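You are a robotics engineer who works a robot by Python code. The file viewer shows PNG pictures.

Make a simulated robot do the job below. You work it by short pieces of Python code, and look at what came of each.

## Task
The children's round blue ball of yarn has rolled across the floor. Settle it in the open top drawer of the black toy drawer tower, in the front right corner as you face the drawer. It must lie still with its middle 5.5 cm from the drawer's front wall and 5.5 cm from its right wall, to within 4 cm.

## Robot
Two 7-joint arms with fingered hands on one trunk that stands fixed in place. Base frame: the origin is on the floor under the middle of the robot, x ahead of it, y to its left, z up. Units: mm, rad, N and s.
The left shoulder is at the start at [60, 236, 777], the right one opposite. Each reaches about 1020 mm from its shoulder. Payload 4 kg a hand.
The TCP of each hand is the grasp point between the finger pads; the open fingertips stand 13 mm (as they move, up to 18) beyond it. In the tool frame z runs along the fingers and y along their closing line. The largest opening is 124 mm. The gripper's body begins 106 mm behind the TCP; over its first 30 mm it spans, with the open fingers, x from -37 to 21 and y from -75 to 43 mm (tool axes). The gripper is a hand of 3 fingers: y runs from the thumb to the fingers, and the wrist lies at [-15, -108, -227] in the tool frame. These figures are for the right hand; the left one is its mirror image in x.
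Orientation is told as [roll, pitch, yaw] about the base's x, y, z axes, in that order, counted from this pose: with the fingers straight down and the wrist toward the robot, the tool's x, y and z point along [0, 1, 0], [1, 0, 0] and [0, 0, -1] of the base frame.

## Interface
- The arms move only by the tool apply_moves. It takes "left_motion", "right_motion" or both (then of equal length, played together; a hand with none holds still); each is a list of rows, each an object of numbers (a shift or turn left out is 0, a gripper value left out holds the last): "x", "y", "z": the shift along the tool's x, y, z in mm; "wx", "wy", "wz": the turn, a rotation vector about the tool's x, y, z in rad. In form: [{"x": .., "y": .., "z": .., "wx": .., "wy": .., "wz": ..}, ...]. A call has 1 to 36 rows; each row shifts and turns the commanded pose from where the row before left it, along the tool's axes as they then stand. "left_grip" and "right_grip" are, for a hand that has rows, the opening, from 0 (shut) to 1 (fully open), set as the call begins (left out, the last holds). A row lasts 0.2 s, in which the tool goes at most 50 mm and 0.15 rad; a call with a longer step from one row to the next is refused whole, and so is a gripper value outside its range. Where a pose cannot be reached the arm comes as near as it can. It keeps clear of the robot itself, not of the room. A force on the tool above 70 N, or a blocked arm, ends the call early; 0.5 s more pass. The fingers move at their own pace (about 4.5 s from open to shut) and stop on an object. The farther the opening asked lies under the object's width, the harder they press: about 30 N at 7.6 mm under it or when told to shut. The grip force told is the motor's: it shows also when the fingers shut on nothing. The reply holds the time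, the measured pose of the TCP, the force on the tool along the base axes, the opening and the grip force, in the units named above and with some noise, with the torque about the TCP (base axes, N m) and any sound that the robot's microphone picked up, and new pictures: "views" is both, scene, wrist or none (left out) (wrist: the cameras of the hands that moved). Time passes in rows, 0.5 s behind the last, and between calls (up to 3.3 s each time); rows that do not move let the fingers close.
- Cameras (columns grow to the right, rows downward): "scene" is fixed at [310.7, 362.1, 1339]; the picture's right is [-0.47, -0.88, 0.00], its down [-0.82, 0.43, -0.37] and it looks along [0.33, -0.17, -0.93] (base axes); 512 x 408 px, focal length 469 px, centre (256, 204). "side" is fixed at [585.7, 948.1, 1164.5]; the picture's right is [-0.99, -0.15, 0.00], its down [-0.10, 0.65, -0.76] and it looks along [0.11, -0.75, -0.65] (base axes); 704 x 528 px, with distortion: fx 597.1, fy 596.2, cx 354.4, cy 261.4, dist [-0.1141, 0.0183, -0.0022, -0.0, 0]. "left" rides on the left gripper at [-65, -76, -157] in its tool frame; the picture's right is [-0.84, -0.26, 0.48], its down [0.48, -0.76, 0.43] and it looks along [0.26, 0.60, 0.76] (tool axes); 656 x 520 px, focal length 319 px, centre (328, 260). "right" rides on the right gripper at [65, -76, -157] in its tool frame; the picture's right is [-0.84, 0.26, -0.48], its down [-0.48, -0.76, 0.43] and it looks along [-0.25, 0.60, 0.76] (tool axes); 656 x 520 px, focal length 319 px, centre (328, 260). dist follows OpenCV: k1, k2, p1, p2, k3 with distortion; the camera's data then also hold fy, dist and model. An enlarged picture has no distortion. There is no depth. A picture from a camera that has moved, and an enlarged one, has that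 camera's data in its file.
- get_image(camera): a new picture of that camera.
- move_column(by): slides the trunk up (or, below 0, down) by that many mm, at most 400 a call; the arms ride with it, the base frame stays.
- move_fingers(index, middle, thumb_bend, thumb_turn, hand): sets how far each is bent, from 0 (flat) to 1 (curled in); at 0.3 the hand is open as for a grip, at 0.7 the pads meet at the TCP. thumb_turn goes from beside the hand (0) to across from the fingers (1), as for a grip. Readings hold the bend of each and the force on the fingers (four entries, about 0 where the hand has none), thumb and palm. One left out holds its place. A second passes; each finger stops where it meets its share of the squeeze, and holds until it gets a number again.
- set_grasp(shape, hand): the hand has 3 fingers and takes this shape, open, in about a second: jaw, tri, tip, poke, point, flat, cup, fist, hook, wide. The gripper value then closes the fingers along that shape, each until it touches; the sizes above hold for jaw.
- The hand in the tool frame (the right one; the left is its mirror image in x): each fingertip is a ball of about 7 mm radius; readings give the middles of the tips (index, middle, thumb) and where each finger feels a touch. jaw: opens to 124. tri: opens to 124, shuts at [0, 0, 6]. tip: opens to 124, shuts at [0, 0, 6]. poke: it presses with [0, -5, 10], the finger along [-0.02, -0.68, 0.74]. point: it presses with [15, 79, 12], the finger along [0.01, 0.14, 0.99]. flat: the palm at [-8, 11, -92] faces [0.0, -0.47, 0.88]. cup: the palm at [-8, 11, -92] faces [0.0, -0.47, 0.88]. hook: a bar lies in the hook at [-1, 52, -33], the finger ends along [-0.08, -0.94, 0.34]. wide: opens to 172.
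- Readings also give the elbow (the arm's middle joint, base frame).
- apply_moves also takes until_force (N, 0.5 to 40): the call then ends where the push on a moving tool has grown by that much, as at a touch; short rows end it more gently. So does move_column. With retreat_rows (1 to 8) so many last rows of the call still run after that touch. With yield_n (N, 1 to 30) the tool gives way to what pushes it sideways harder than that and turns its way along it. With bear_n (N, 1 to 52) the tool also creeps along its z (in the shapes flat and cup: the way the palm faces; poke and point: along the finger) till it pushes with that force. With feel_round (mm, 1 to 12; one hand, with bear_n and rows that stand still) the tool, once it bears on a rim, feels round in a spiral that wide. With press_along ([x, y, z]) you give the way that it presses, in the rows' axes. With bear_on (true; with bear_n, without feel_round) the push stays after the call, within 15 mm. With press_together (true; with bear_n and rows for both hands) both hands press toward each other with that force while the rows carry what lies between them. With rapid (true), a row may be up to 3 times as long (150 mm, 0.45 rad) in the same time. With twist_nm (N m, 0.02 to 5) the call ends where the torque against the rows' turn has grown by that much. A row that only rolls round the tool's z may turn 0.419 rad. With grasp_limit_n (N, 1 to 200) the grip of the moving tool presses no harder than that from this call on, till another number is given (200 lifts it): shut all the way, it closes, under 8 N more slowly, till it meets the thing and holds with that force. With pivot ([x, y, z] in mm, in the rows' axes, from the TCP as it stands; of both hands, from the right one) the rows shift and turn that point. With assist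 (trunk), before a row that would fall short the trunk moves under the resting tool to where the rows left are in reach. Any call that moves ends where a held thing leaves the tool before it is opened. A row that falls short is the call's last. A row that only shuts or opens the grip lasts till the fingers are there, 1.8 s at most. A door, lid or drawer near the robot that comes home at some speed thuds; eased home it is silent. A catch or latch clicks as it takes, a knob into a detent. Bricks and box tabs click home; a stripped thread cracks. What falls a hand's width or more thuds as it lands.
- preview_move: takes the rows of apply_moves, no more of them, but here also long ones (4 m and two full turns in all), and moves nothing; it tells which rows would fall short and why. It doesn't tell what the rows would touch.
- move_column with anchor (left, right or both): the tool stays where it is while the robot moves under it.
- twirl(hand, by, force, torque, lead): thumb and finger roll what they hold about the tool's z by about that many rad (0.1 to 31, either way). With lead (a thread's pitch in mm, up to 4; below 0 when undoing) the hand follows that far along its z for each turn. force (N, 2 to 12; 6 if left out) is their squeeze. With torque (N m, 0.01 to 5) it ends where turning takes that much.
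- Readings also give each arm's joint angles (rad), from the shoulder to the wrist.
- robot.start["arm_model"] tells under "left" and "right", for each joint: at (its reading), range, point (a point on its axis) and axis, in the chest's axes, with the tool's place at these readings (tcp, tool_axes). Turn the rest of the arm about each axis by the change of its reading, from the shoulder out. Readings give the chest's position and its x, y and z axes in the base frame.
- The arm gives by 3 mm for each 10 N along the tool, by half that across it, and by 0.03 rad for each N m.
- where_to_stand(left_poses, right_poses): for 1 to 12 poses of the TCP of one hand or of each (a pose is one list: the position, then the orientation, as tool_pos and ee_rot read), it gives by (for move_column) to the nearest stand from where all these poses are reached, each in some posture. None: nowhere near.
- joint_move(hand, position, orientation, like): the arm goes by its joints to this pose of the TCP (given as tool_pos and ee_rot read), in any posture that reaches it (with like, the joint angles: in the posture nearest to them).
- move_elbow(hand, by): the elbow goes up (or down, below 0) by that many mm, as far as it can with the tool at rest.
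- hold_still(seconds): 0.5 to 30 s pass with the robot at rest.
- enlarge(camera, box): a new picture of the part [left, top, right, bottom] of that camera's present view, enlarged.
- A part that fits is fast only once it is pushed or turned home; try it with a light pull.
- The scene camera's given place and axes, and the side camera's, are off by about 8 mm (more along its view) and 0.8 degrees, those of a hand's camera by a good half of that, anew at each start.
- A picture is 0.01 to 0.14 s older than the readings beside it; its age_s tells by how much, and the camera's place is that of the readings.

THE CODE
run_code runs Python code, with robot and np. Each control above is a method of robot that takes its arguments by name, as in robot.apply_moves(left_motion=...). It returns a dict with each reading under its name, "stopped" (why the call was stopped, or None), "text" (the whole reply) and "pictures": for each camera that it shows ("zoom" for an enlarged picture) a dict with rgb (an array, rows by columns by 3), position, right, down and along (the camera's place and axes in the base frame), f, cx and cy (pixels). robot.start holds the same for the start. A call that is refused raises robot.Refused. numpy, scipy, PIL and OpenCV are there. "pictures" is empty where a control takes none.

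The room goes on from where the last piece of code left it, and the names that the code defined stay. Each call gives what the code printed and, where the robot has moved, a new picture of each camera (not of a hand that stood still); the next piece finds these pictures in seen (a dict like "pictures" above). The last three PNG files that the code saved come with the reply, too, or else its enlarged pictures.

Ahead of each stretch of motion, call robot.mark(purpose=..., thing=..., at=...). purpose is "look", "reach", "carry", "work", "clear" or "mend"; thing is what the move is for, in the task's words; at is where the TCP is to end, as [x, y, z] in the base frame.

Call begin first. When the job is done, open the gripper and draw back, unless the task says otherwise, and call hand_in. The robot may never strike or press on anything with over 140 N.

Request:
begin()

```text
The code runs in /workdir/runs/start0.
clock: 0.0
left_tool_pos: [576.1, 434.4, 632.7]
left_ee_rot: [-0.001, 0.001, -0.002]
left_wrist_force: [0.2, -0.4, 0.4]
left_torque: [0.01, -0.02, 0.02]
left_gripper_width: 123.5
left_grasp_force: 0.0
left_shape: jaw
left_bend: [0.3, 0.3, 0.3, 0.98]
left_finger forces: [0.1, 0.1, 0.0, 0.0, 0.0, 0.1]
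left_fingertips: [[-8.2, 68.7, 5.5], [9.5, 68.9, 5.3], [-0.1, -69.1, 2.6]]
left_joint angles: [0.386, 0.262, -0.014, 2.051, -0.143, 0.106, -0.379]
left_elbow: [191.1, 412.4, 1110.0]
right_tool_pos: [664.4, 13.7, 674.5]
right_ee_rot: [-0.002, 0.0, 0.001]
right_wrist_force: [0.1, 0.6, 0.6]
right_torque: [-0.01, 0.0, -0.03]
right_gripper_width: 123.7
right_grasp_force: 0.1
right_shape: jaw
right_bend: [0.3, 0.3, 0.3, 0.98]
right_finger forces: [0.0, 0.1, 0.0, 0.0, 0.0, 0.0]
right_fingertips: [[8.1, 68.5, 4.2], [-8.7, 68.4, 5.5], [-0.2, -68.8, 2.0]]
right_joint angles: [-0.904, 0.763, -0.581, 1.719, -0.569, 0.361, 0.927]
right_elbow: [260.9, -121.1, 1100.8]
trunk travel left (down, up): [-140.0, 450.0]
chest position: [1.1, 1.5, 777.1]
chest axes: [[1.0, 0.0, -0.0019], [0.0, 1.0, -0.0012], [0.0019, 0.0012, 1.0]]
at 0 s; pictures: scene, right, left, side
```

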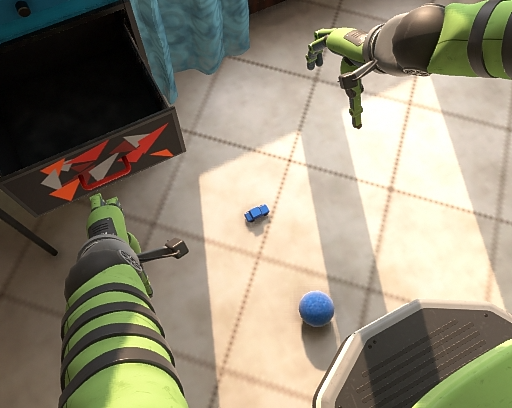

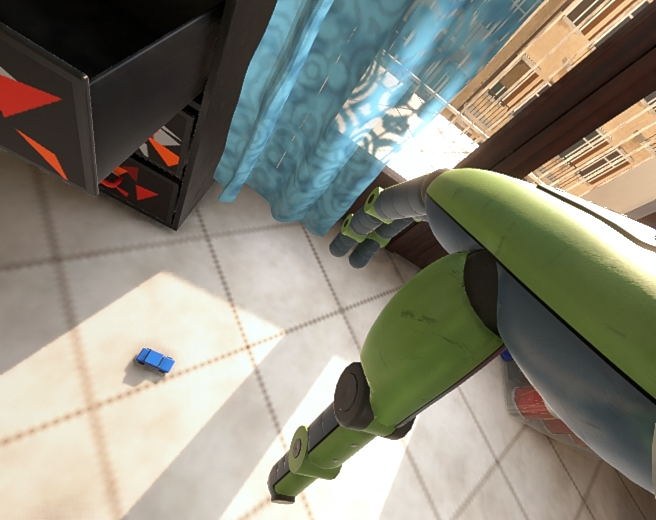

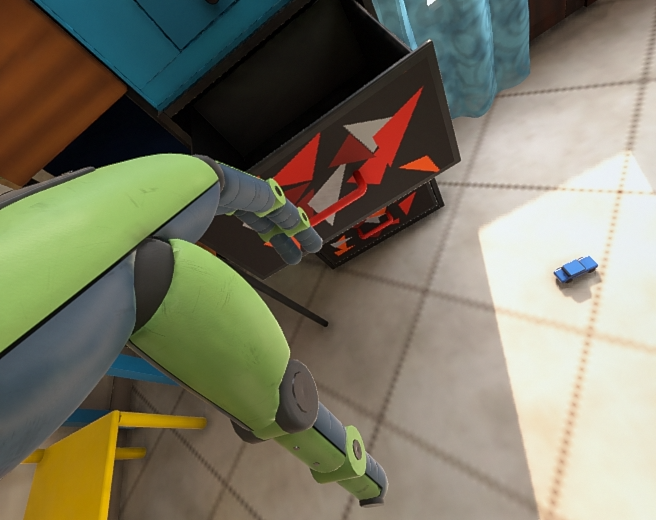

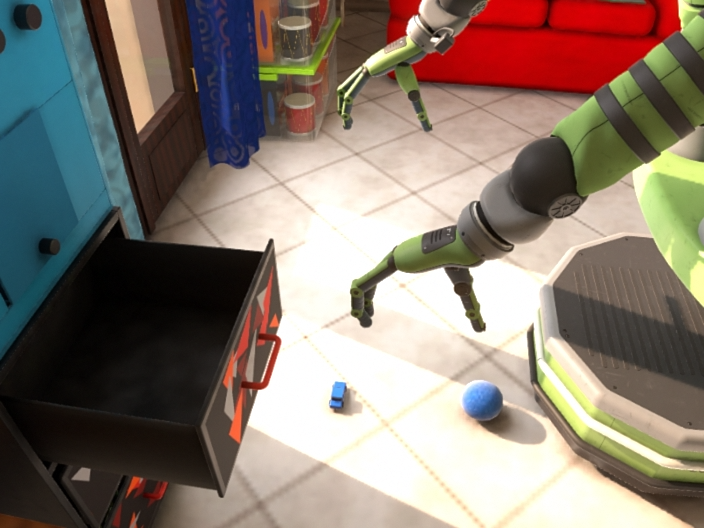

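```python
import json
from PIL import Image
S=robot.start
print(S.keys())
for k,p in S['pictures'].items():
    print(k,{a:(b if a!='rgb' else b.shape) for a,b in p.items()})
print(S['arm_model'])
P0={k:v for k,v in S['pictures'].items()}
for k in ['scene','side']:
    Image.fromarray(P0[k]['rgb']).resize((P0[k]['rgb'].shape[1]*2,P0[k]['rgb'].shape[0]*2),Image.LANCZOS).save(k+'0.png')
```

```text
dict_keys(['stopped', 'text', 'clock', 'left_tool_pos', 'left_ee_rot', 'left_wrist_force', 'left_torque', 'left_gripper_width', 'left_grasp_force', 'left_shape', 'left_bend', 'left_finger forces', 'left_fingertips', 'left_joint angles', 'left_elbow', 'right_tool_pos', 'right_ee_rot', 'right_wrist_force', 'right_torque', 'right_gripper_width', 'right_grasp_force', 'right_shape', 'right_bend', 'right_finger forces', 'right_fingertips', 'right_joint angles', 'right_elbow', 'trunk travel left (down, up)', 'chest position', 'chest axes', 'pictures', 'arm_model'])
scene {'position': array([ 310.7,  362.1, 1339. ]), 'right': array([-0.467 , -0.8843,  0.    ]), 'down': array([-0.821 ,  0.4335, -0.3715]), 'along': array([ 0.3285, -0.1735, -0.9284]), 'f': 468.6, 'cx': 256.0, 'cy': 204.0, 'age_s': 0.116, 'rgb': (408, 512, 3)}
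right {'position': array([587.5,  78.3, 830.6]), 'right': array([ 0.2564, -0.8368,  0.4837]), 'down': array([-0.7604, -0.4836, -0.4335]), 'along': array([ 0.5967, -0.2567, -0.7603]), 'f': 318.8, 'cx': 328.0, 'cy': 260.0, 'age_s': 0.111, 'rgb': (520, 656, 3)}
left {'position': array([501. , 369.5, 790.8]), 'right': array([-0.2567, -0.8378, -0.4817]), 'down': array([-0.7597,  0.4831, -0.4353]), 'along': array([ 0.5974,  0.2542, -0.7605]), 'f': 318.8, 'cx': 328.0, 'cy': 260.0, 'age_s': 0.113, 'rgb': (520, 656, 3)}
side {'position': array([ 585.7,  948.1, 1164.5]), 'right': array([-0.9892, -0.1468,  0.    ]), 'down': array([-0.0958,  0.6456, -0.7577]), 'along': array([ 0.1112, -0.7494, -0.6527]), 'f': 597.1, 'cx': 354.4, 'cy': 261.4, 'fy': 596.2, 'dist': array([-0.1141,  0.0183, -0.0022, -0.    ,  0.    ]), 'model': 'radial', 'age_s': 0.101, 'rgb': (528, 704, 3)}
{'left': {'at': [0.38572, 0.2618, -0.01431, 2.05111, -0.14347, 0.10681, -0.37943], 'range': [[-2.25147, 2.25147], [-1.46608, 2.05949], [-2.56563, 2.56563], [0.03491, 2.56563], [-2.86234, 2.86234], [-2.00713, 2.00713], [-3.00197, 3.00197]], 'point': [[58.8, 175.8, -161.0], [58.5, 234.7, 0.7], [86.9, 285.0, 105.0], [188.2, 412.7, 334.0], [293.4, 437.0, 270.7], [465.0, 447.3, 85.6], [507.3, 447.4, 29.8]], 'axis': [[-0.0018, 0.3418, 0.9398], [-0.3756, 0.8707, -0.3174], [-0.2382, -0.4217, -0.8749], [-0.3883, 0.867, -0.3121], [-0.6795, -0.0405, 0.7326], [-0.2953, 0.9292, -0.2224], [-0.604, -0.0012, 0.797]], 'slides': [False, False, False, False, False, False, False], 'tcp': [573.2, 432.5, -140.8], 'tool_axes': [[0.0, 1.0, 0.0014], [1.0, 0.0, 0.0027], [0.0027, 0.0014, -1.0]]}, 'right': {'at': [-0.90356, 0.76184, -0.58102, 1.7188, -0.56863, 0.36216, 0.92625], 'range': [[-2.25147, 2.25147], [-1.46608, 2.05949], [-2.56563, 2.56563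], [0.03491, 2.56563], [-2.86234, 2.86234], [-2.00713, 2.00713], [-3.00197, 3.00197]], 'point': [[58.8, -177.3, -161.5], [58.5, -236.5, 0.1], [109.3, -205.5, 103.5], [259.3, -120.3, 325.3], [367.9, -74.5, 282.9], [553.5, -2.8, 127.3], [595.8, -2.8, 71.5]], 'axis': [[0.0018, 0.344, -0.939], [-0.786, 0.581, 0.2114], [0.4255, 0.2603, 0.8667], [-0.4108, 0.9089, -0.0713], [0.7348, 0.2838, -0.6161], [-0.6368, 0.6014, -0.4825], [0.6044, 0.0009, -0.7967]], 'slides': [False, False, False, False, False, False, False], 'tcp': [661.8, 12.5, -99.0], 'tool_axes': [[0.0001, 1.0, 0.0012], [1.0, -0.0001, 0.0032], [0.0032, 0.0012, -1.0]]}}
at 0 s; pictures: scene0.png, side0.png
```

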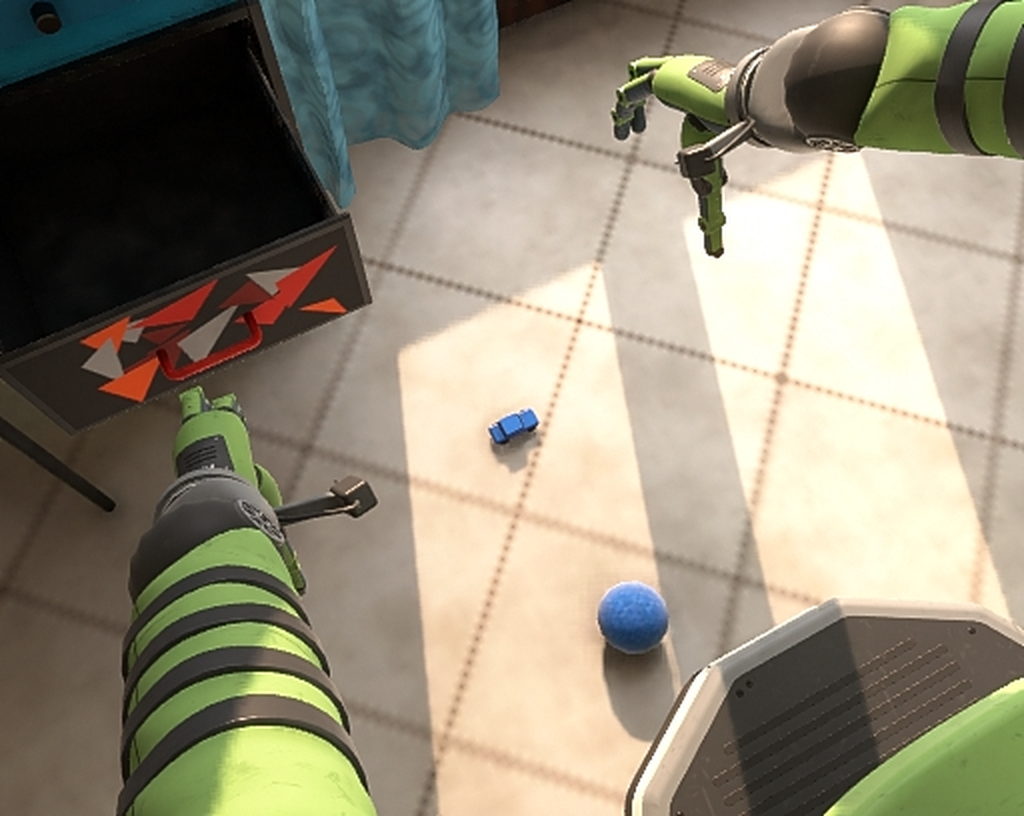

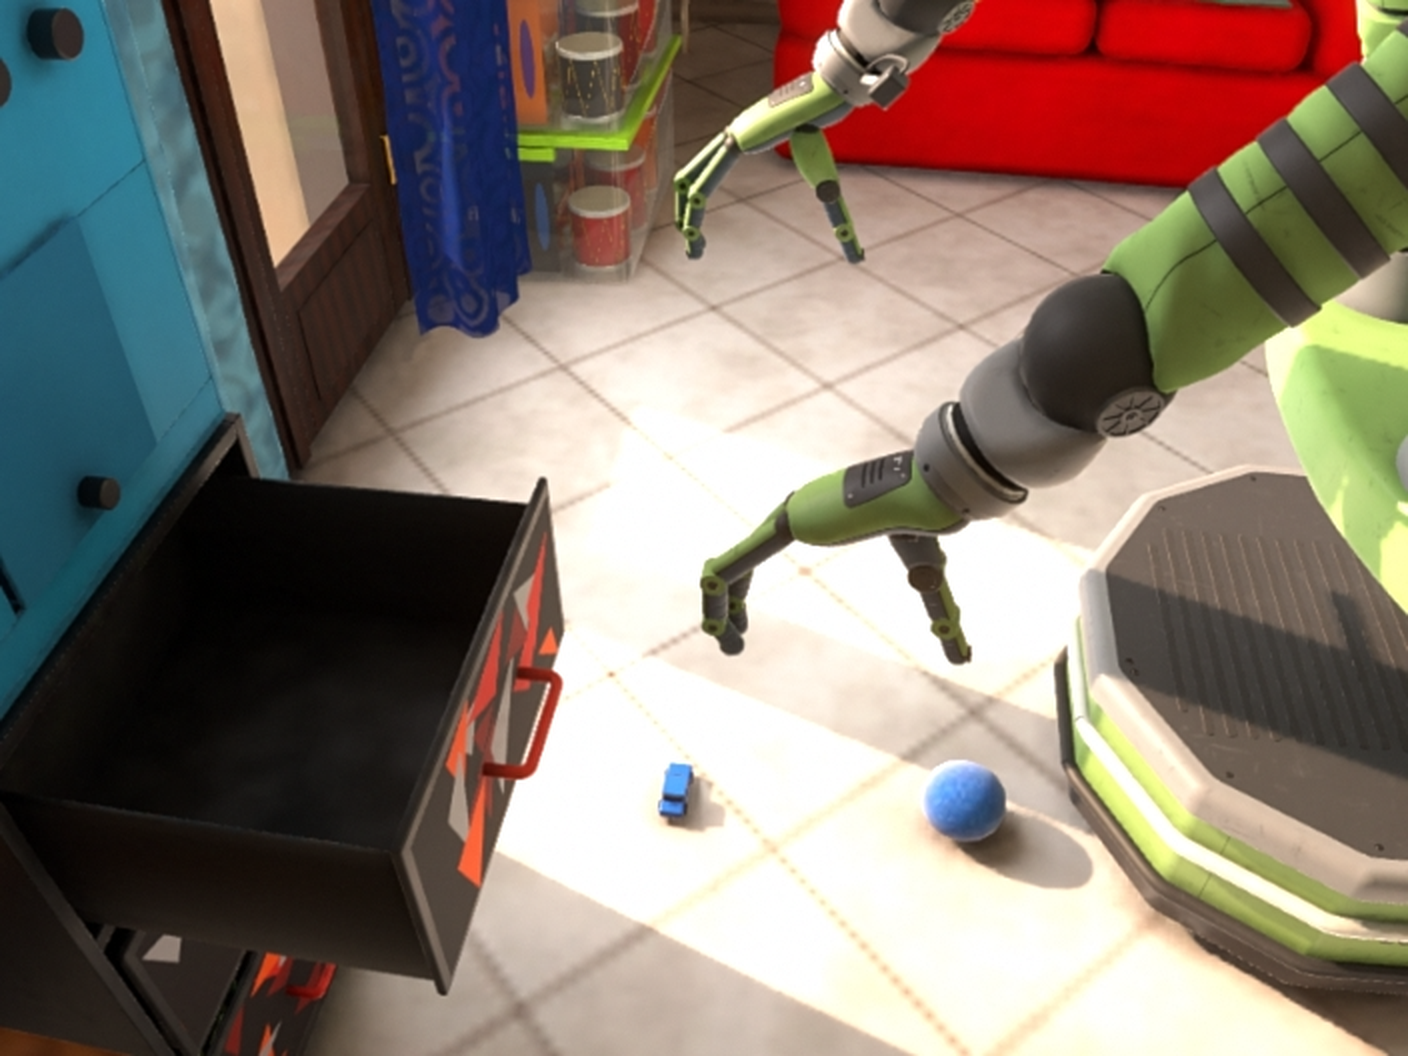

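```python
import cv2
Z={}
def zoom(name,cam,box,gamma=1.0):
    r=robot.enlarge(camera=cam,box=box)
    p=r['pictures']['zoom']; Z[name]=p
    im=p['rgb']
    if gamma!=1: im=(255*(im/255.)**gamma).astype(np.uint8)
    Image.fromarray(im).save(name+'.png')
    print(name,{a:(b if a!='rgb' else b.shape) for a,b in p.items()})
    return p
zoom('ball_scene','scene',[276,269,356,349])
zoom('ball_side','side',[432,350,532,450])
zoom('dr_side','side',[0,190,330,520],0.6)
```

```text
ball_scene {'position': array([ 310.7,  362.1, 1339. ]), 'right': array([-0.467 , -0.8843,  0.    ]), 'down': array([-0.821 ,  0.4335, -0.3715]), 'along': array([ 0.3285, -0.1735, -0.9284]), 'f': 2389.8, 'cx': -50.0, 'cy': -331.5, 'age_s': 0.116, 'rgb': (408, 512, 3)}
ball_side {'position': array([ 585.7,  948.1, 1164.5]), 'right': array([-0.9892, -0.1468,  0.    ]), 'down': array([-0.0958,  0.6456, -0.7577]), 'along': array([ 0.1112, -0.7494, -0.6527]), 'f': 3000.5, 'cx': -301.0, 'cy': -448.4, 'age_s': 0.101, 'rgb': (525, 704, 3)}
dr_side {'position': array([ 585.7,  948.1, 1164.5]), 'right': array([-0.9892, -0.1468,  0.    ]), 'down': array([-0.0958,  0.6456, -0.7577]), 'along': array([ 0.1112, -0.7494, -0.6527]), 'f': 889.6, 'cx': 580.1, 'cy': 110.3, 'age_s': 0.101, 'rgb': (525, 704, 3)}
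at 0 s; pictures: ball_scene.png, ball_side.png, dr_side.png
```

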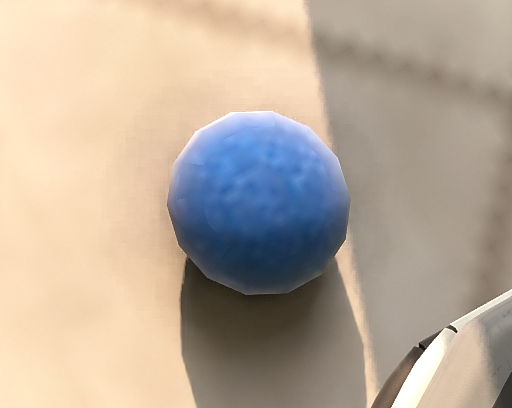

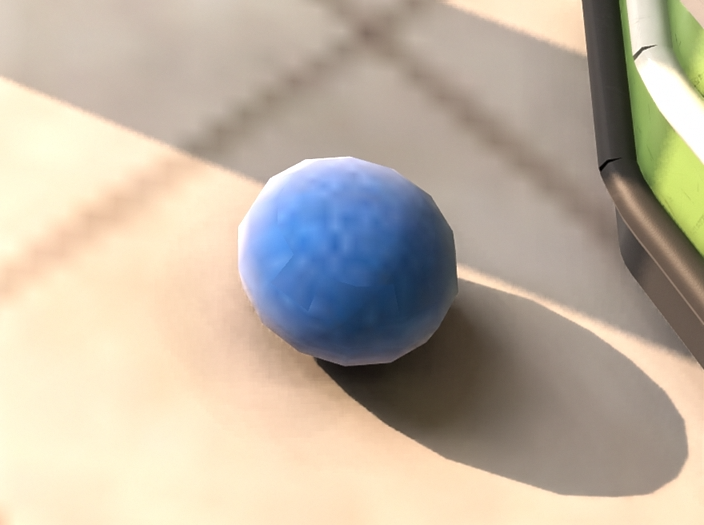

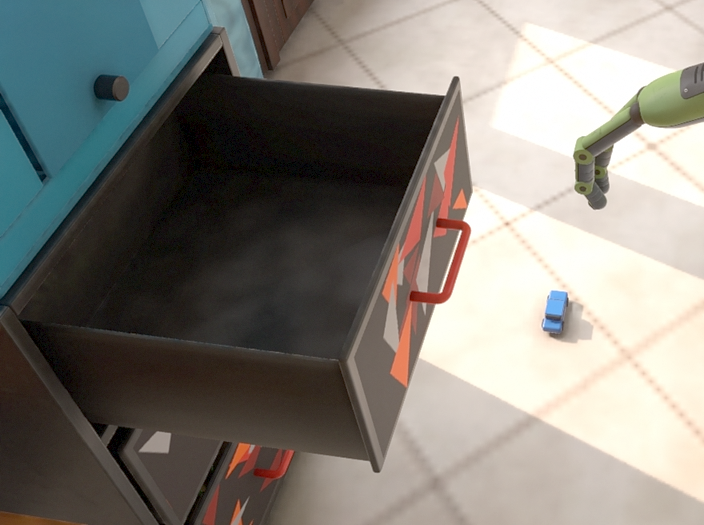

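```python
zoom('dr_scene','scene',[0,0,230,230],0.55)
zoom('dr_left','left',[150,0,480,300],0.55)
zoom('dr_right','right',[0,0,260,240],0.55)
```

```text
dr_scene {'position': array([ 310.7,  362.1, 1339. ]), 'right': array([-0.467 , -0.8843,  0.    ]), 'down': array([-0.821 ,  0.4335, -0.3715]), 'along': array([ 0.3285, -0.1735, -0.9284]), 'f': 831.2, 'cx': 454.1, 'cy': 361.9, 'age_s': 0.116, 'rgb': (408, 512, 3)}
dr_left {'position': array([501. , 369.5, 790.8]), 'right': array([-0.2567, -0.8378, -0.4817]), 'down': array([-0.7597,  0.4831, -0.4353]), 'along': array([ 0.5974,  0.2542, -0.7605]), 'f': 552.7, 'cx': 350.5, 'cy': 450.7, 'age_s': 0.113, 'rgb': (520, 656, 3)}
dr_right {'position': array([587.5,  78.3, 830.6]), 'right': array([ 0.2564, -0.8368,  0.4837]), 'down': array([-0.7604, -0.4836, -0.4335]), 'along': array([ 0.5967, -0.2567, -0.7603]), 'f': 690.8, 'cx': 710.7, 'cy': 563.3, 'age_s': 0.111, 'rgb': (520, 656, 3)}
at 0 s; pictures: dr_scene.png, dr_left.png, dr_right.png
```

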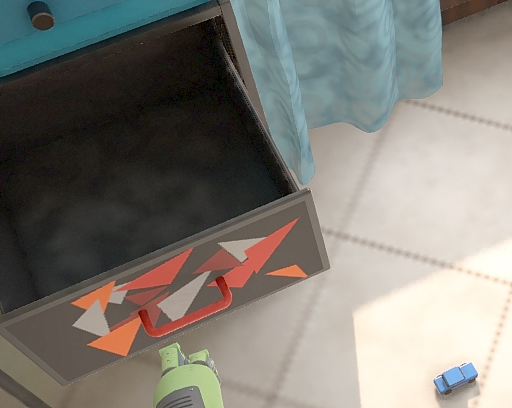

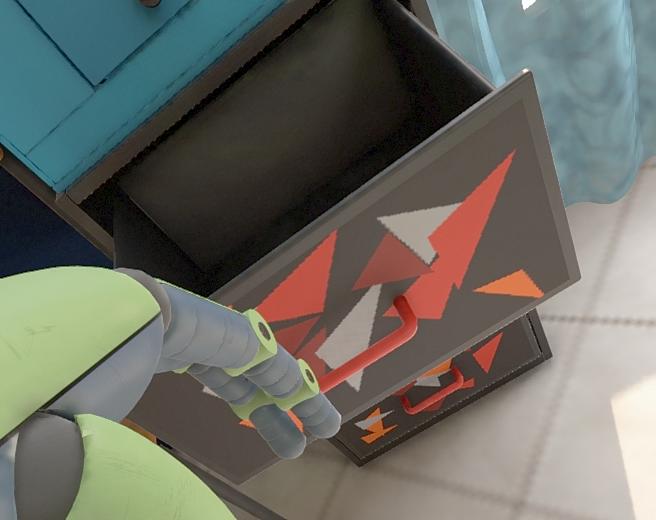

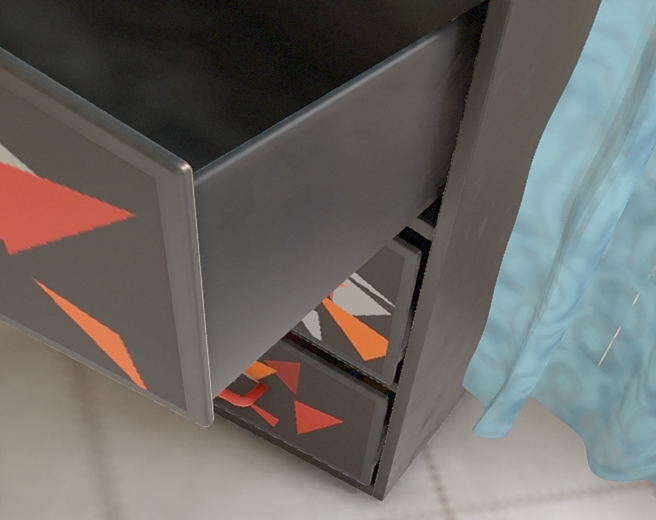

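```python
def ray(p,u,v):
    if 'dist' in p:
        K=np.array([[p['f'],0,p['cx']],[0,p['fy'],p['cy']],[0,0,1]])
        x,y=cv2.undistortPoints(np.array([[[u,v]]],float),K,np.array(p['dist'],float))[0,0]
    else:
        x,y=(u-p['cx'])/p['f'],(v-p['cy'])/p['f']
    d=x*np.array(p['right'])+y*np.array(p['down'])+np.array(p['along'])
    return np.array(p['position'],float),d/np.linalg.norm(d)
def tri(obs):
    A=np.zeros((3,3));b=np.zeros(3);R=[]
    for p,u,v in obs:
        o,d=ray(p,u,v);M=np.eye(3)-np.outer(d,d);A+=M;b+=M@o;R.append((o,M))
    X=np.linalg.solve(A,b)
    return X.round(1),[round(float(np.linalg.norm(M@(X-o))),1) for o,M in R]
def onz(p,u,v,z):
    o,d=ray(p,u,v);return o+d*(z-o[2])/d[2]
def proj(p,X):
    X=np.array(X,float)-p['position']
    c=np.array([X@p['right'],X@p['down'],X@p['along']])
    if 'dist' in p:
        K=np.array([[p['f'],0,p['cx']],[0,p['fy'],p['cy']],[0,0,1]])
        return cv2.projectPoints(c.reshape(1,3),np.zeros(3),np.zeros(3),K,np.array(p['dist'],float))[0][0,0]
    return np.array([p['cx']+p['f']*c[0]/c[2],p['cy']+p['f']*c[1]/c[2]])
B,e=tri([(Z['ball_scene'],258.5,202.5),(Z['ball_side'],348,261)])
print('ball',B,e)
for n,r in (('ball_scene',91.5),('ball_side',107)):
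    p=Z[n];dist=np.linalg.norm(B-p['position']);dep=(B-p['position'])@p['along'];print(n,dist,dep,r/p['f']*dep)
print(onz(Z['ball_scene'],258.5,202.5,47),onz(Z['ball_side'],348,261,47))
s,d,l,r=Z['dr_scene'],Z['dr_side'],Z['dr_left'],Z['dr_right']
print('front TR',tri([(s,310,189),(d,457,77),(l,529,70),(r,188,168)]))
print('front BR',tri([(s,329,268),(d,473,190),(l,580,278),(r,209,426)]))
print('front TL',tri([(d,344,363),(P0['scene'],-1,187)]))
print('front BL',tri([(s,65,385),(d,377,472),(l,238,485)]))
print('right wall front top',tri([(s,298,192),(d,445,97),(l,497,88),(r,196,174)]))
print('tower top right',tri([(s,224,2),(d,220,28)]))
print('handle R',tri([(s,221,281),(d,440,223),(l,400,301)]))
print('car',tri([(P0['scene'],257,213),(P0['side'],338,395),(P0['left'],576,269),(P0['right'],155,360)]))
print('tower bottom right',tri([(l,551,357),(r,381,499)]))
```

```text
ball [418.9 121.9  69.7] [2.0, 2.0]
ball_scene 1296.350943996262 1255.63652 48.07546304293246
ball_side 1381.6713502132118 1315.18208 46.90034412931178
[418.97773737 118.38165486  47.        ] [417.2221195  103.74925624  47.        ]
front TR (array([817.7, 261.2, 595.3]), [4.4, 2.4, 6.4, 6.6])
front BR (array([814.2, 262.4, 428. ]), [8.0, 3.2, 5.5, 8.8])
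front TL (array([812. , 602.6, 594.6]), [1.2, 1.2])
front BL (array([812.7, 604.3, 435.9]), [2.1, 1.0, 1.2])
right wall front top (array([831.8, 272.8, 581.3]), [4.1, 6.7, 13.8, 10.2])
tower top right (array([1067.7,  253.8,  624.8]), [0.1, 0.1])
handle R (array([806.7, 390.7, 519.4]), [1.2, 1.9, 3.0])
car (array([747.5, 116.8,  22.6]), [10.3, 0.3, 6.3, 9.7])
tower bottom right (array([ 1.073e+03,  2.462e+02, -7.000e-01]), [8.3, 8.3])
at 0 s; pictures: none, as the robot has not moved
```

```python
zoom('tipsL_side','side',[335,255,505,345])
zoom('tipsR_side','side',[325,70,445,145])
zoom('tipsR_scene','scene',[290,25,390,135])
from scipy.spatial.transform import Rotation as Rot
R0=np.array([[0,1,0],[1,0,0],[0,0,-1.]]).T
def Rof(rpy): return Rot.from_euler('xyz',rpy).as_matrix()@R0
def rpyof(R): return Rot.from_matrix(R@R0.T).as_euler('xyz')
def tips(S,h): return np.array(S[h+'_tool_pos'])+np.array(S[h+'_fingertips'])@Rof(S[h+'_ee_rot']).T
for n,h in (('tipsL_side','left'),('tipsR_side','right'),('tipsR_scene','right')):
    im=Z[n]['rgb'].copy()
    for t in tips(S,h):
        uv=proj(Z[n],t);print(n,t.round(1),uv.round(1));cv2.circle(im,tuple(int(round(a)) for a in uv),3,(255,0,0),-1)
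    Image.fromarray(im).save(n+'.png')
```

```text
tipsL_side {'position': array([ 585.7,  948.1, 1164.5]), 'right': array([-0.9892, -0.1468,  0.    ]), 'down': array([-0.0958,  0.6456, -0.7577]), 'along': array([ 0.1112, -0.7494, -0.6527]), 'f': 2449.4, 'cx': 79.7, 'cy': 101.7, 'age_s': 0.101, 'rgb': (525, 704, 3)}
tipsR_side {'position': array([ 585.7,  948.1, 1164.5]), 'right': array([-0.9892, -0.1468,  0.    ]), 'down': array([-0.0958,  0.6456, -0.7577]), 'along': array([ 0.1112, -0.7494, -0.6527]), 'f': 3459.3, 'cx': 172.2, 'cy': 1163.4, 'age_s': 0.101, 'rgb': (525, 704, 3)}
tipsR_scene {'position': array([ 310.7,  362.1, 1339. ]), 'right': array([-0.467 , -0.8843,  0.    ]), 'down': array([-0.821 ,  0.4335, -0.3715]), 'along': array([ 0.3285, -0.1735, -0.9284]), 'f': 1738.0, 'cx': -55.6, 'cy': 663.9, 'age_s': 0.116, 'rgb': (408, 512, 3)}
tipsL_side [644.8 426.1 627.1] [139.2 312.7]
tipsL_side [645.  443.8 627.3] [130.9 354. ]
tipsL_side [507.  434.4 630.2] [597.5 374.6]
tipsR_side [732.9  21.9 670.3] [140.  367.7]
tipsR_side [732.8   5.1 669. ] [148.8 345.3]
tipsR_side [595.6  13.4 672.5] [603.2 380. ]
tipsR_scene [732.9  21.9 670.3] [164.6 142.2]
tipsR_scene [732.8   5.1 669. ] [195.  130.6]
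tipsR_scene [595.6  13.4 672.5] [338.6 354.8]
at 0 s; pictures: tipsL_side.png, tipsR_side.png, tipsR_scene.png
```

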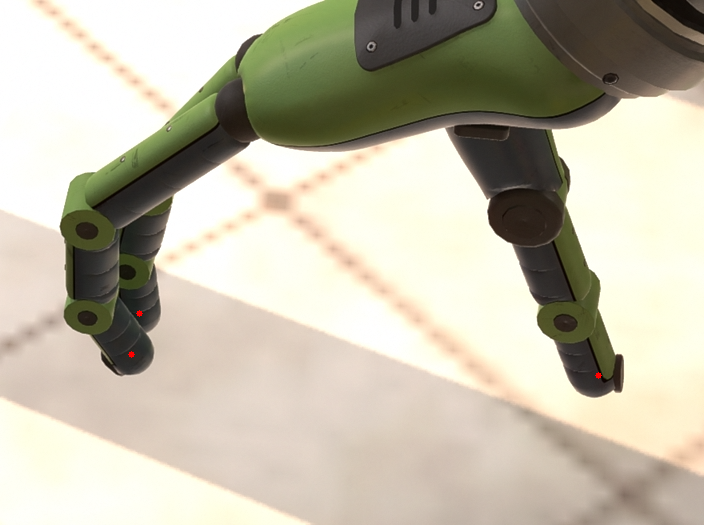

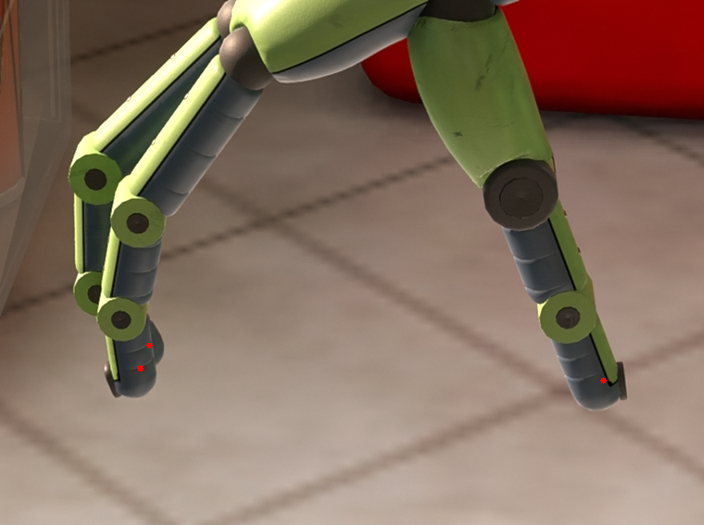

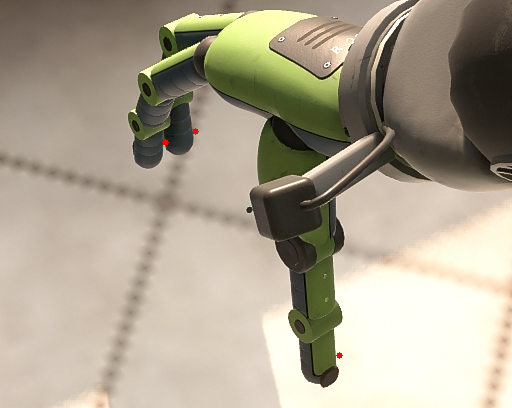

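```python
zoom('tipsL_left','left',[230,200,430,520])
zoom('tipsR_right','right',[226,200,426,520])
zoom('tipsL_scene','scene',[70,170,210,310])
for n,h in (('tipsL_left','left'),('tipsR_right','right'),('tipsL_scene','left')):
    im=Z[n]['rgb'].copy()
    for t in tips(S,h):
        uv=proj(Z[n],t);print(n,t.round(1),uv.round(1));cv2.circle(im,tuple(int(round(a)) for a in uv),3,(255,0,0),-1)
    Image.fromarray(im).save(n+'.png')
```

```text
tipsL_left {'position': array([501. , 369.5, 790.8]), 'right': array([-0.2567, -0.8378, -0.4817]), 'down': array([-0.7597,  0.4831, -0.4353]), 'along': array([ 0.5974,  0.2542, -0.7605]), 'f': 518.1, 'cx': 324.8, 'cy': 97.5, 'age_s': 0.113, 'rgb': (520, 656, 3)}
tipsR_right {'position': array([587.5,  78.3, 830.6]), 'right': array([ 0.2564, -0.8368,  0.4837]), 'down': array([-0.7604, -0.4836, -0.4335]), 'along': array([ 0.5967, -0.2567, -0.7603]), 'f': 518.1, 'cx': 331.2, 'cy': 97.5, 'age_s': 0.111, 'rgb': (520, 656, 3)}
tipsL_scene {'position': array([ 310.7,  362.1, 1339. ]), 'right': array([-0.467 , -0.8843,  0.    ]), 'down': array([-0.821 ,  0.4335, -0.3715]), 'along': array([ 0.3285, -0.1735, -0.9284]), 'f': 1365.6, 'cx': 594.1, 'cy': 99.1, 'age_s': 0.116, 'rgb': (408, 512, 3)}
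tipsL_left [644.8 426.1 627.1] [312.2  72.9]
tipsL_left [645.  443.8 627.3] [278.6  92.1]
tipsL_left [507.  434.4 630.2] [402.9 449.8]
tipsR_right [732.9  21.9 670.3] [347.4  65.5]
tipsR_right [732.8   5.1 669. ] [377.5  86.1]
tipsR_right [595.6  13.4 672.5] [257.7 440.3]
tipsL_scene [644.8 426.1 627.1] [211.9 131.3]
tipsL_scene [645.  443.8 627.3] [181.9 144.8]
tipsL_scene [507.  434.4 630.2] [294.8 355.9]
at 0 s; pictures: tipsL_left.png, tipsR_right.png, tipsL_scene.png
```

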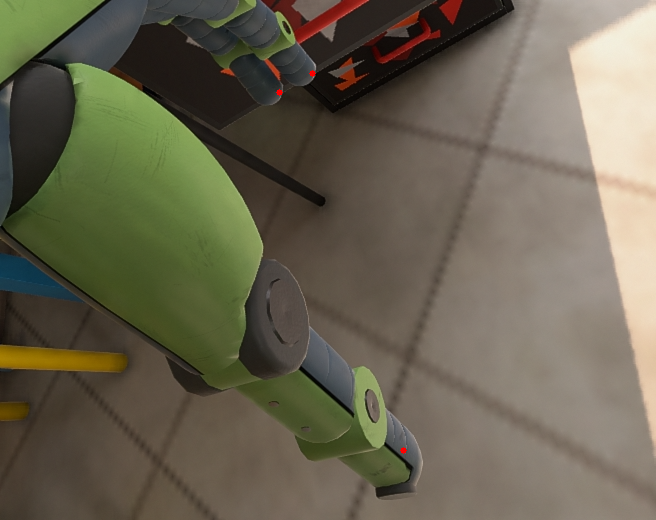

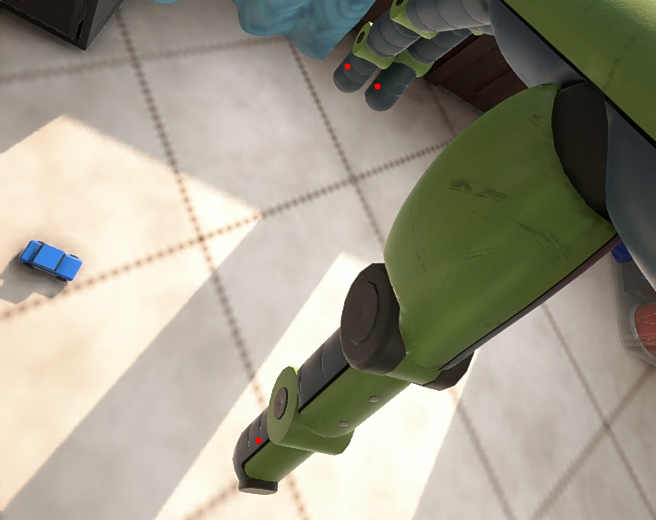

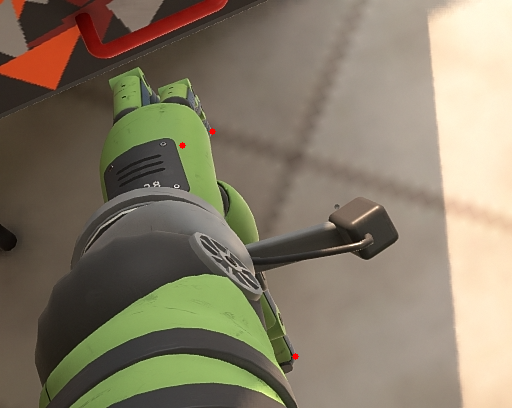

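```python
from scipy.optimize import least_squares
sc,sd,lf,rt=P0['scene'],P0['side'],P0['left'],P0['right']
camof={}
for n in Z: camof[id(Z[n])]=n.split('_')[1]
for n in P0: camof[id(P0[n])]=n
tL,tR=tips(S,'left'),tips(S,'right')
known=[(Z['tipsL_side'],139,312,tL[0]),(Z['tipsL_side'],132,354,tL[1]),(Z['tipsL_side'],591,375,tL[2]),
(Z['tipsR_side'],135,377,tR[0]),(Z['tipsR_side'],143,351,tR[1]),(Z['tipsR_side'],596,387,tR[2]),
(Z['tipsR_scene'],148,154,tR[0]),(Z['tipsR_scene'],178,141,tR[1]),(Z['tipsR_scene'],318,369,tR[2]),
(Z['tipsL_left'],300,70,tL[0]),(Z['tipsL_left'],267,89,tL[1]),(Z['tipsL_left'],397,463,tL[2]),
(Z['tipsR_right'],349,78,tR[0]),(Z['tipsR_right'],381,96,tR[1]),(Z['tipsR_right'],258,460,tR[2])]
zl,zr=Z['tipsL_left'],Z['tipsR_right']
pts={
'F1':(0,[(sc,290.5,159.5),(sd,305.5,337),(zr,201,238)]),
'F2':(0,[(sc,391,189),(Z['tipsL_side'],275,201)]),
'F3':(0,[(sc,199.5,176),(zl,569,49),(zr,62,116)]),
'F4':(0,[(sc,300,131),(zr,261,217),(lf,629,152)]),
'F5':(0,[(Z['tipsR_scene'],164,203),(zr,354,179)]),
'F6':(0,[(Z['tipsL_scene'],297,160),(zl,483,149),(sd,260,502)]),
'F8':(0,[(sc,369,288.5),(Z['ball_side'],370,35)]),
'F9':(0,[(sc,258.5,256.5),(sd,386.5,424),(lf,592,331)]),
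'towerBR':(0,[(l,551,357),(r,381,499)]),
'ball':(48,[(Z['ball_scene'],258.5,202.5),(Z['ball_side'],348,261)]),
'TR':(None,[(s,310,189),(d,457,77),(l,529,70),(r,188,168)]),
'BR':(None,[(s,329,268),(d,473,190),(l,580,278),(r,209,426)]),
'TL':(None,[(d,344,363),(sc,-1,187)]),
'BL':(None,[(s,65,385),(d,377,472),(l,238,485)]),
'redtip':(None,[(s,300,217),(d,457,118),(l,515,149),(r,135,214)]),
'orangetip':(None,[(s,308,276),(l,543,296),(r,146,389)]),
'towerTR':(None,[(s,224,2),(d,220,28)]),
'handleR':(None,[(s,221,281),(d,440,223),(l,400,301)]),
'car':(None,[(sc,257,213),(sd,338,395),(lf,576,269),(zr,51,260)]),
}
cams=['scene','side','left','right']
def corr(p,c):
    q=dict(p);Rm=Rot.from_rotvec(c[3:]).as_matrix()
    q['position']=p['position']+c[:3]
    for k in('right','down','along'):q[k]=Rm@p[k]
    return q
names=list(pts)
x0=np.r_[np.zeros(24),np.concatenate([tri(pts[n][1])[0] for n in names])]
def res(x):
    C={c:x[6*i:6*i+6] for i,c in enumerate(cams)};out=[]
    for c in cams:
        k=1 if c in('scene','side') else .55
        out+=list(C[c][:3]/(6*k))+list(C[c][3:]/(0.009*k))
    for p,u,v,X in known:
        q=corr(p,C[camof[id(p)]]);dep=(X-q['position'])@q['along']
        out+=list((proj(q,X)-[u,v])/p['f']*dep/1.2)
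    for i,n in enumerate(names):
        X=x[24+3*i:27+3*i]
        if pts[n][0] is not None: out.append((X[2]-pts[n][0])/1.0)
        for p,u,v in pts[n][1]:
            q=corr(p,C[camof[id(p)]]);dep=(X-q['position'])@q['along']
            out+=list((proj(q,X)-[u,v])/p['f']*dep/2.0)
    return np.array(out)
sol=least_squares(res,x0,loss='soft_l1',x_scale='jac')
C={c:sol.x[6*i:6*i+6] for i,c in enumerate(cams)}
np.set_printoptions(suppress=True,precision=3)
print(C,np.sqrt(np.mean(sol.fun**2)),np.abs(sol.fun).max())
W={n:sol.x[24+3*i:27+3*i] for i,n in enumerate(names)}
for n in W: print(n,W[n].round(1))
def cc(p): return corr(p,C[camof[id(p)]])
for n,rr in (('ball_scene',91.5),('ball_side',104)):
    p=cc(Z[n]);dep=(W['ball']-p['position'])@p['along'];print(n,rr/p['f']*dep)
```

```text
{'scene': array([-0.023, -0.989,  6.253, -0.009,  0.005,  0.002]), 'side': array([-0.011,  4.039,  5.136,  0.001, -0.001, -0.002]), 'left': array([ 1.623, -0.235, -6.978,  0.002,  0.004, -0.014]), 'right': array([ 3.412,  2.746,  0.508, -0.002, -0.003,  0.   ])} 0.5871871529615367 2.7783105216350985
F1 [865.6 -70.3   0.1]
F2 [ 631.2 -303.1    0. ]
F3 [948.1 211.   -0. ]
F4 [ 941.8 -149.7   -0.1]
F5 [1097.4 -300.9   -0. ]
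F6 [864.1 402.8   0.2]
F8 [396.  -69.5   0.1]
F9 [628.  165.7   0. ]
towerBR [1071.   243.8    0.1]
ball [414.6 104.8  47.9]
TR [817.8 257.8 593.8]
BR [814.3 258.7 426.1]
TL [816.4 598.3 585.6]
BL [816.6 600.4 425.3]
redtip [814.3 278.6 558.2]
orangetip [813.2 289.9 432.4]
towerTR [1073.8  245.8  620.4]
handleR [809.5 384.5 511.1]
car [748.4 110.7  13.4]
ball_scene 49.18448903641932
ball_side 46.74814263204916
at 0 s; pictures: none, as the robot has not moved
```

```python
zoom('in_side','side',[80,215,300,380],0.4)
zoom('in_scene','scene',[60,0,200,140],0.4)
zoom('cor_right','right',[40,20,160,130],0.5)
for n in Z: camof[id(Z[n])]=n.split('_')[1]
```

```text
in_side {'position': array([ 585.7,  948.1, 1164.5]), 'right': array([-0.989, -0.147,  0.   ]), 'down': array([-0.096,  0.646, -0.758]), 'along': array([ 0.111, -0.749, -0.653]), 'f': 1839.5, 'cx': 871.6, 'cy': 146.0, 'age_s': 0.101, 'rgb': (525, 704, 3)}
in_scene {'position': array([ 310.7,  362.1, 1339. ]), 'right': array([-0.467, -0.884,  0.   ]), 'down': array([-0.821,  0.433, -0.371]), 'along': array([ 0.329, -0.173, -0.928]), 'f': 1365.6, 'cx': 623.2, 'cy': 594.5, 'age_s': 0.116, 'rgb': (408, 512, 3)}
cor_right {'position': array([587.5,  78.3, 830.6]), 'right': array([ 0.256, -0.837,  0.484]), 'down': array([-0.76 , -0.484, -0.433]), 'along': array([ 0.597, -0.257, -0.76 ]), 'f': 1507.3, 'cx': 1405.8, 'cy': 1134.5, 'age_s': 0.111, 'rgb': (520, 656, 3)}
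at 0 s; pictures: in_side.png, in_scene.png, cor_right.png
```

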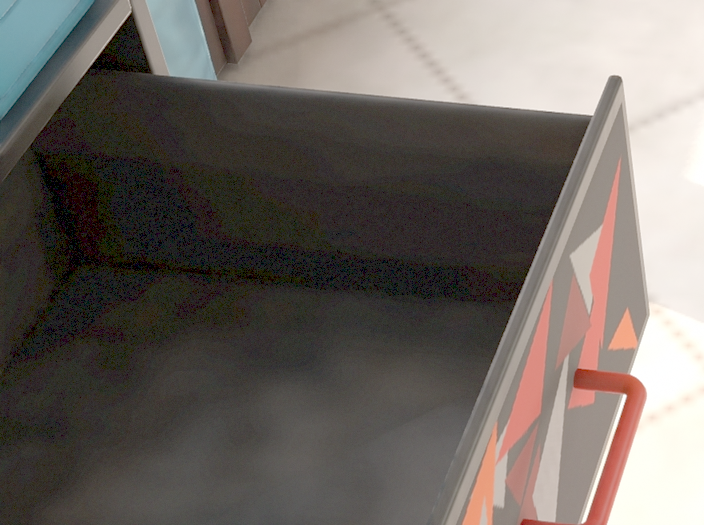

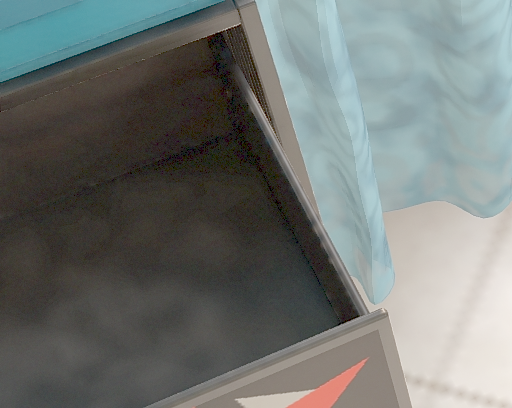

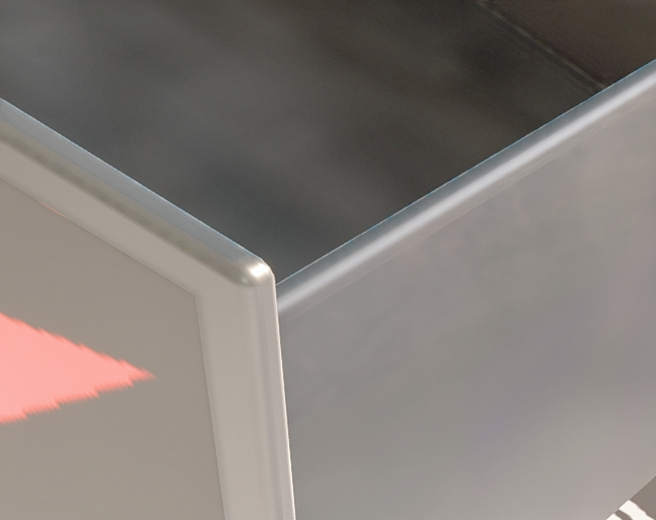

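```python
iS,iC,cR=cc(Z['in_side']),cc(Z['in_scene']),cc(Z['cor_right'])
def onax(p,u,v,ax,val):
    o,dd=ray(p,u,v);return (o+dd*(val-o[ax])/dd[ax]).round(1)
print('back right bottom',tri([(iS,80,263),(iC,238,132)]))
for z in (570,575,580):
    print(z,'R wall top side',onax(iS,590,114,2,z),onax(iS,168,76,2,z),'scene',onax(iC,366,314,2,z),onax(iC,236,68,2,z),'right',onax(cR,280,295,2,z),onax(cR,650,75,2,z))
    print('  L wall top',onax(cc(d),335,360,2,z),onax(cc(d),25,322,2,z))
for z in (430,440,450):
    print(z,'R wall bottom',onax(iS,500,302,2,z),onax(iS,110,265,2,z),onax(iC,338,320,2,z),onax(iC,250,155,2,z))
print('front top inner/outer',onax(iS,610,78,2,591),onax(iS,622,80,2,591),onax(iS,432,520,2,591),onax(iS,446,522,2,591))
print('front top scene',onax(iC,383,310,2,591),onax(iC,150,406,2,591))
# base outline
cs,cd=cc(sc),cc(sd)
print('base top',tri([(cs,349,336),(cd,541,286)]),tri([(cs,349,336),(cd,547,342)]),tri([(cs,418,300),(cd,541,286)]))
for uv in [(529,328),(534,395),(580,455),(650,492)]: print(onax(cd,*uv,2,0),onax(cd,*uv,2,40))
print('knob',tri([(cs,22,8),(cd,52,246)]))
```

```text
back right bottom (array([1142.3,  273.7,  433.4]), [0.2, 0.2])
570 R wall top side [832.1 260.3 570. ] [1058.4  261.8  570. ] scene [838.4 267.5 570. ] [1072.2  266.6  570. ] right [838.  270.3 570. ] [968.1 269.5 570. ]
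  L wall top [832.4 586.4 570. ] [1093.2  588.5  570. ]
575 R wall top side [830.1 266.1 575. ] [1054.4  267.6  575. ] scene [835.  268.1 575. ] [1067.3  267.2  575. ] right [833.3 266.6 575. ] [960.8 265.9 575. ]
  L wall top [830.4 589.4 575. ] [1089.   591.5  575. ]
580 R wall top side [828.  271.8 580. ] [1050.5  273.3  580. ] scene [831.6 268.7 580. ] [1062.4  267.8  580. ] right [828.6 263.  580. ] [953.6 262.3 580. ]
  L wall top [828.3 592.5 580. ] [1084.7  594.5  580. ]
430 R wall bottom [896.9 266.2 430. ] [1126.8  269.8  430. ] [938.7 272.3 430. ] [1119.   273.4  430. ]
440 R wall bottom [892.7 275.5 440. ] [1119.5  279.   440. ] [931.9 273.2 440. ] [1110.2  274.3  440. ]
450 R wall bottom [888.5 284.8 450. ] [1112.2  288.2  450. ] [925.  274.2 450. ] [1101.4  275.3  450. ]
front top inner/outer [820.9 255.5 591. ] [814.5 256.2 591. ] [820.4 533.9 591. ] [814.6 534.1 591. ]
front top scene [821.9 259.1 591. ] [824.1 417.4 591. ]
base top (array([337.9, 142.9, 437.1]), [28.8, 28.8]) (array([313.5, 113. , 269.9]), [2.9, 2.9]) (array([306.6, -77.2, 250.2]), [1.7, 1.7])
[ 279.4 -185.2    0. ] [ 289.9 -146.3   40. ]
[282.2  38.    0. ] [292.6  69.2  40. ]
[189.8 193.5   0. ] [203.3 219.4  40. ]
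[ 47.1 270.    0. ] [ 65.5 293.3  40. ]
knob (array([1063.4,  429.1,  692.2]), [2.5, 2.5])
at 0 s; pictures: none, as the robot has not moved
```

```python
zoom('base_side','side',[470,215,704,510])
zoom('base_scene','scene',[285,265,512,408])
for n in Z: camof[id(Z[n])]=n.split('_')[1]
AM=S['arm_model']['left']
chest=np.array(S['chest position']);CA=np.array(S['chest axes']).T
def fk(q,dz=0):
    Rm=np.eye(3);t=np.zeros(3);P=[]
    for i in range(7):
        p=np.array(AM['point'][i]);a=np.array(AM['axis'][i]);a=a/np.linalg.norm(a)
        P.append(Rm@p+t)
        Ri=Rot.from_rotvec(a*(q[i]-AM['at'][i])).as_matrix()
        t=Rm@(p-Ri@p)+t;Rm=Rm@Ri
    tcp=Rm@np.array(AM['tcp'])+t;Rt=Rm@np.array(AM['tool_axes']).T
    f=lambda v:CA@v+chest+[0,0,dz]
    return f(tcp),CA@Rt,np.array([f(p) for p in P])
q0=np.array(S['left_joint angles']);print(fk(q0))
lo,hi=np.array(AM['range']).T
def ik(pos,Rm,qi,dz=0):
    def f(q):
        p,Rr,_=fk(q,dz)
        return np.r_[p-pos,200*Rot.from_matrix(Rr@Rm.T).as_rotvec(),1.0*(q-qi)]
    s_=least_squares(f,np.clip(qi,lo+1e-3,hi-1e-3),bounds=(lo,hi));return s_.x,np.linalg.norm(s_.fun[:6])
for pos,rpy in [([415,105,42],[0,0,-1.57]),([415,105,42],[0,0,-1.2]),([415,105,42],[0,0.3,-1.0]),([890,338,478],[0,0,-0.52]),([890,338,478],[0,-0.1,-0.52]),([890,338,680],[0,-0.1,-0.52]),([890,338,680],[0,-0.2,-0.52])]:
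    q,e=ik(np.array(pos),Rof(rpy),q0);P=fk(q)[2]
    print(pos,rpy,q,round(e,1),'elbow',P[3].round(),'wrist',P[5].round(), robot.where_to_stand(left_poses=[pos+rpy])['text'])
```

```text
base_side {'position': array([ 585.7,  948.1, 1164.5]), 'right': array([-0.989, -0.147,  0.   ]), 'down': array([-0.096,  0.646, -0.758]), 'along': array([ 0.111, -0.749, -0.653]), 'f': 996.8, 'cx': 53.8, 'cy': 79.8, 'age_s': 0.101, 'rgb': (525, 704, 3)}
base_scene {'position': array([ 310.7,  362.1, 1339. ]), 'right': array([-0.467, -0.884,  0.   ]), 'down': array([-0.821,  0.433, -0.371]), 'along': array([ 0.329, -0.173, -0.928]), 'f': 1056.9, 'cx': -65.4, 'cy': -52.1, 'age_s': 0.116, 'rgb': (408, 512, 3)}
(array([574.259, 433.824, 634.717]), array([[-0.001,  1.   ,  0.002],
       [ 1.   ,  0.001, -0.   ],
       [-0.   ,  0.002, -1.   ]]), array([[  59.594,  177.107,  615.777],
       [  59.601,  236.201,  777.407],
       [  88.218,  286.64 ,  881.581],
       [ 189.994,  414.641, 1110.202],
       [ 295.071,  438.855, 1046.666],
       [ 466.312,  448.906,  861.219],
       [ 508.547,  448.95 ,  805.369]]))
[415, 105, 42] [0, 0, -1.57] [ 0.184  1.779 -0.205  1.442 -1.499 -0.494 -0.238] 0.0 elbow [433. 268. 638.] wrist [430. 213. 269.] by: -100.0
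[415, 105, 42] [0, 0, -1.2] [ 0.447  1.761  0.017  1.54  -0.917 -0.397 -0.799] 0.0 elbow [405. 352. 614.] wrist [390. 211. 269.] by: 0.0
[415, 105, 42] [0, 0.3, -1.0] [ 0.041  1.783 -0.16   1.544 -0.27  -0.386 -0.764] 0.0 elbow [440. 215. 656.] wrist [408. 143. 290.] by: 0.0
[890, 338, 478] [0, 0, -0.52] [ 0.287  1.367  0.21   0.46  -0.061  0.789 -0.888] 0.1 elbow [443. 349. 782.] wrist [804. 405. 705.] by: None
[890, 338, 478] [0, -0.1, -0.52] [ 0.368  1.286  0.324  0.672 -0.061  0.617 -0.963] 0.0 elbow [430. 384. 804.] wrist [785. 416. 693.] by: None
[890, 338, 680] [0, -0.1, -0.52] [ 0.247  1.049  0.24   0.621 -0.04   0.87  -0.811] 0.0 elbow [415. 368. 905.] wrist [785. 416. 895.] by: None
[890, 338, 680] [0, -0.2, -0.52] [ 0.328  0.984  0.341  0.795 -0.015  0.712 -0.879] 0.0 elbow [397. 396. 921.] wrist [767. 426. 881.] by: 100.0
at 0 s; pictures: scene, side, base_side.png, base_scene.png
```

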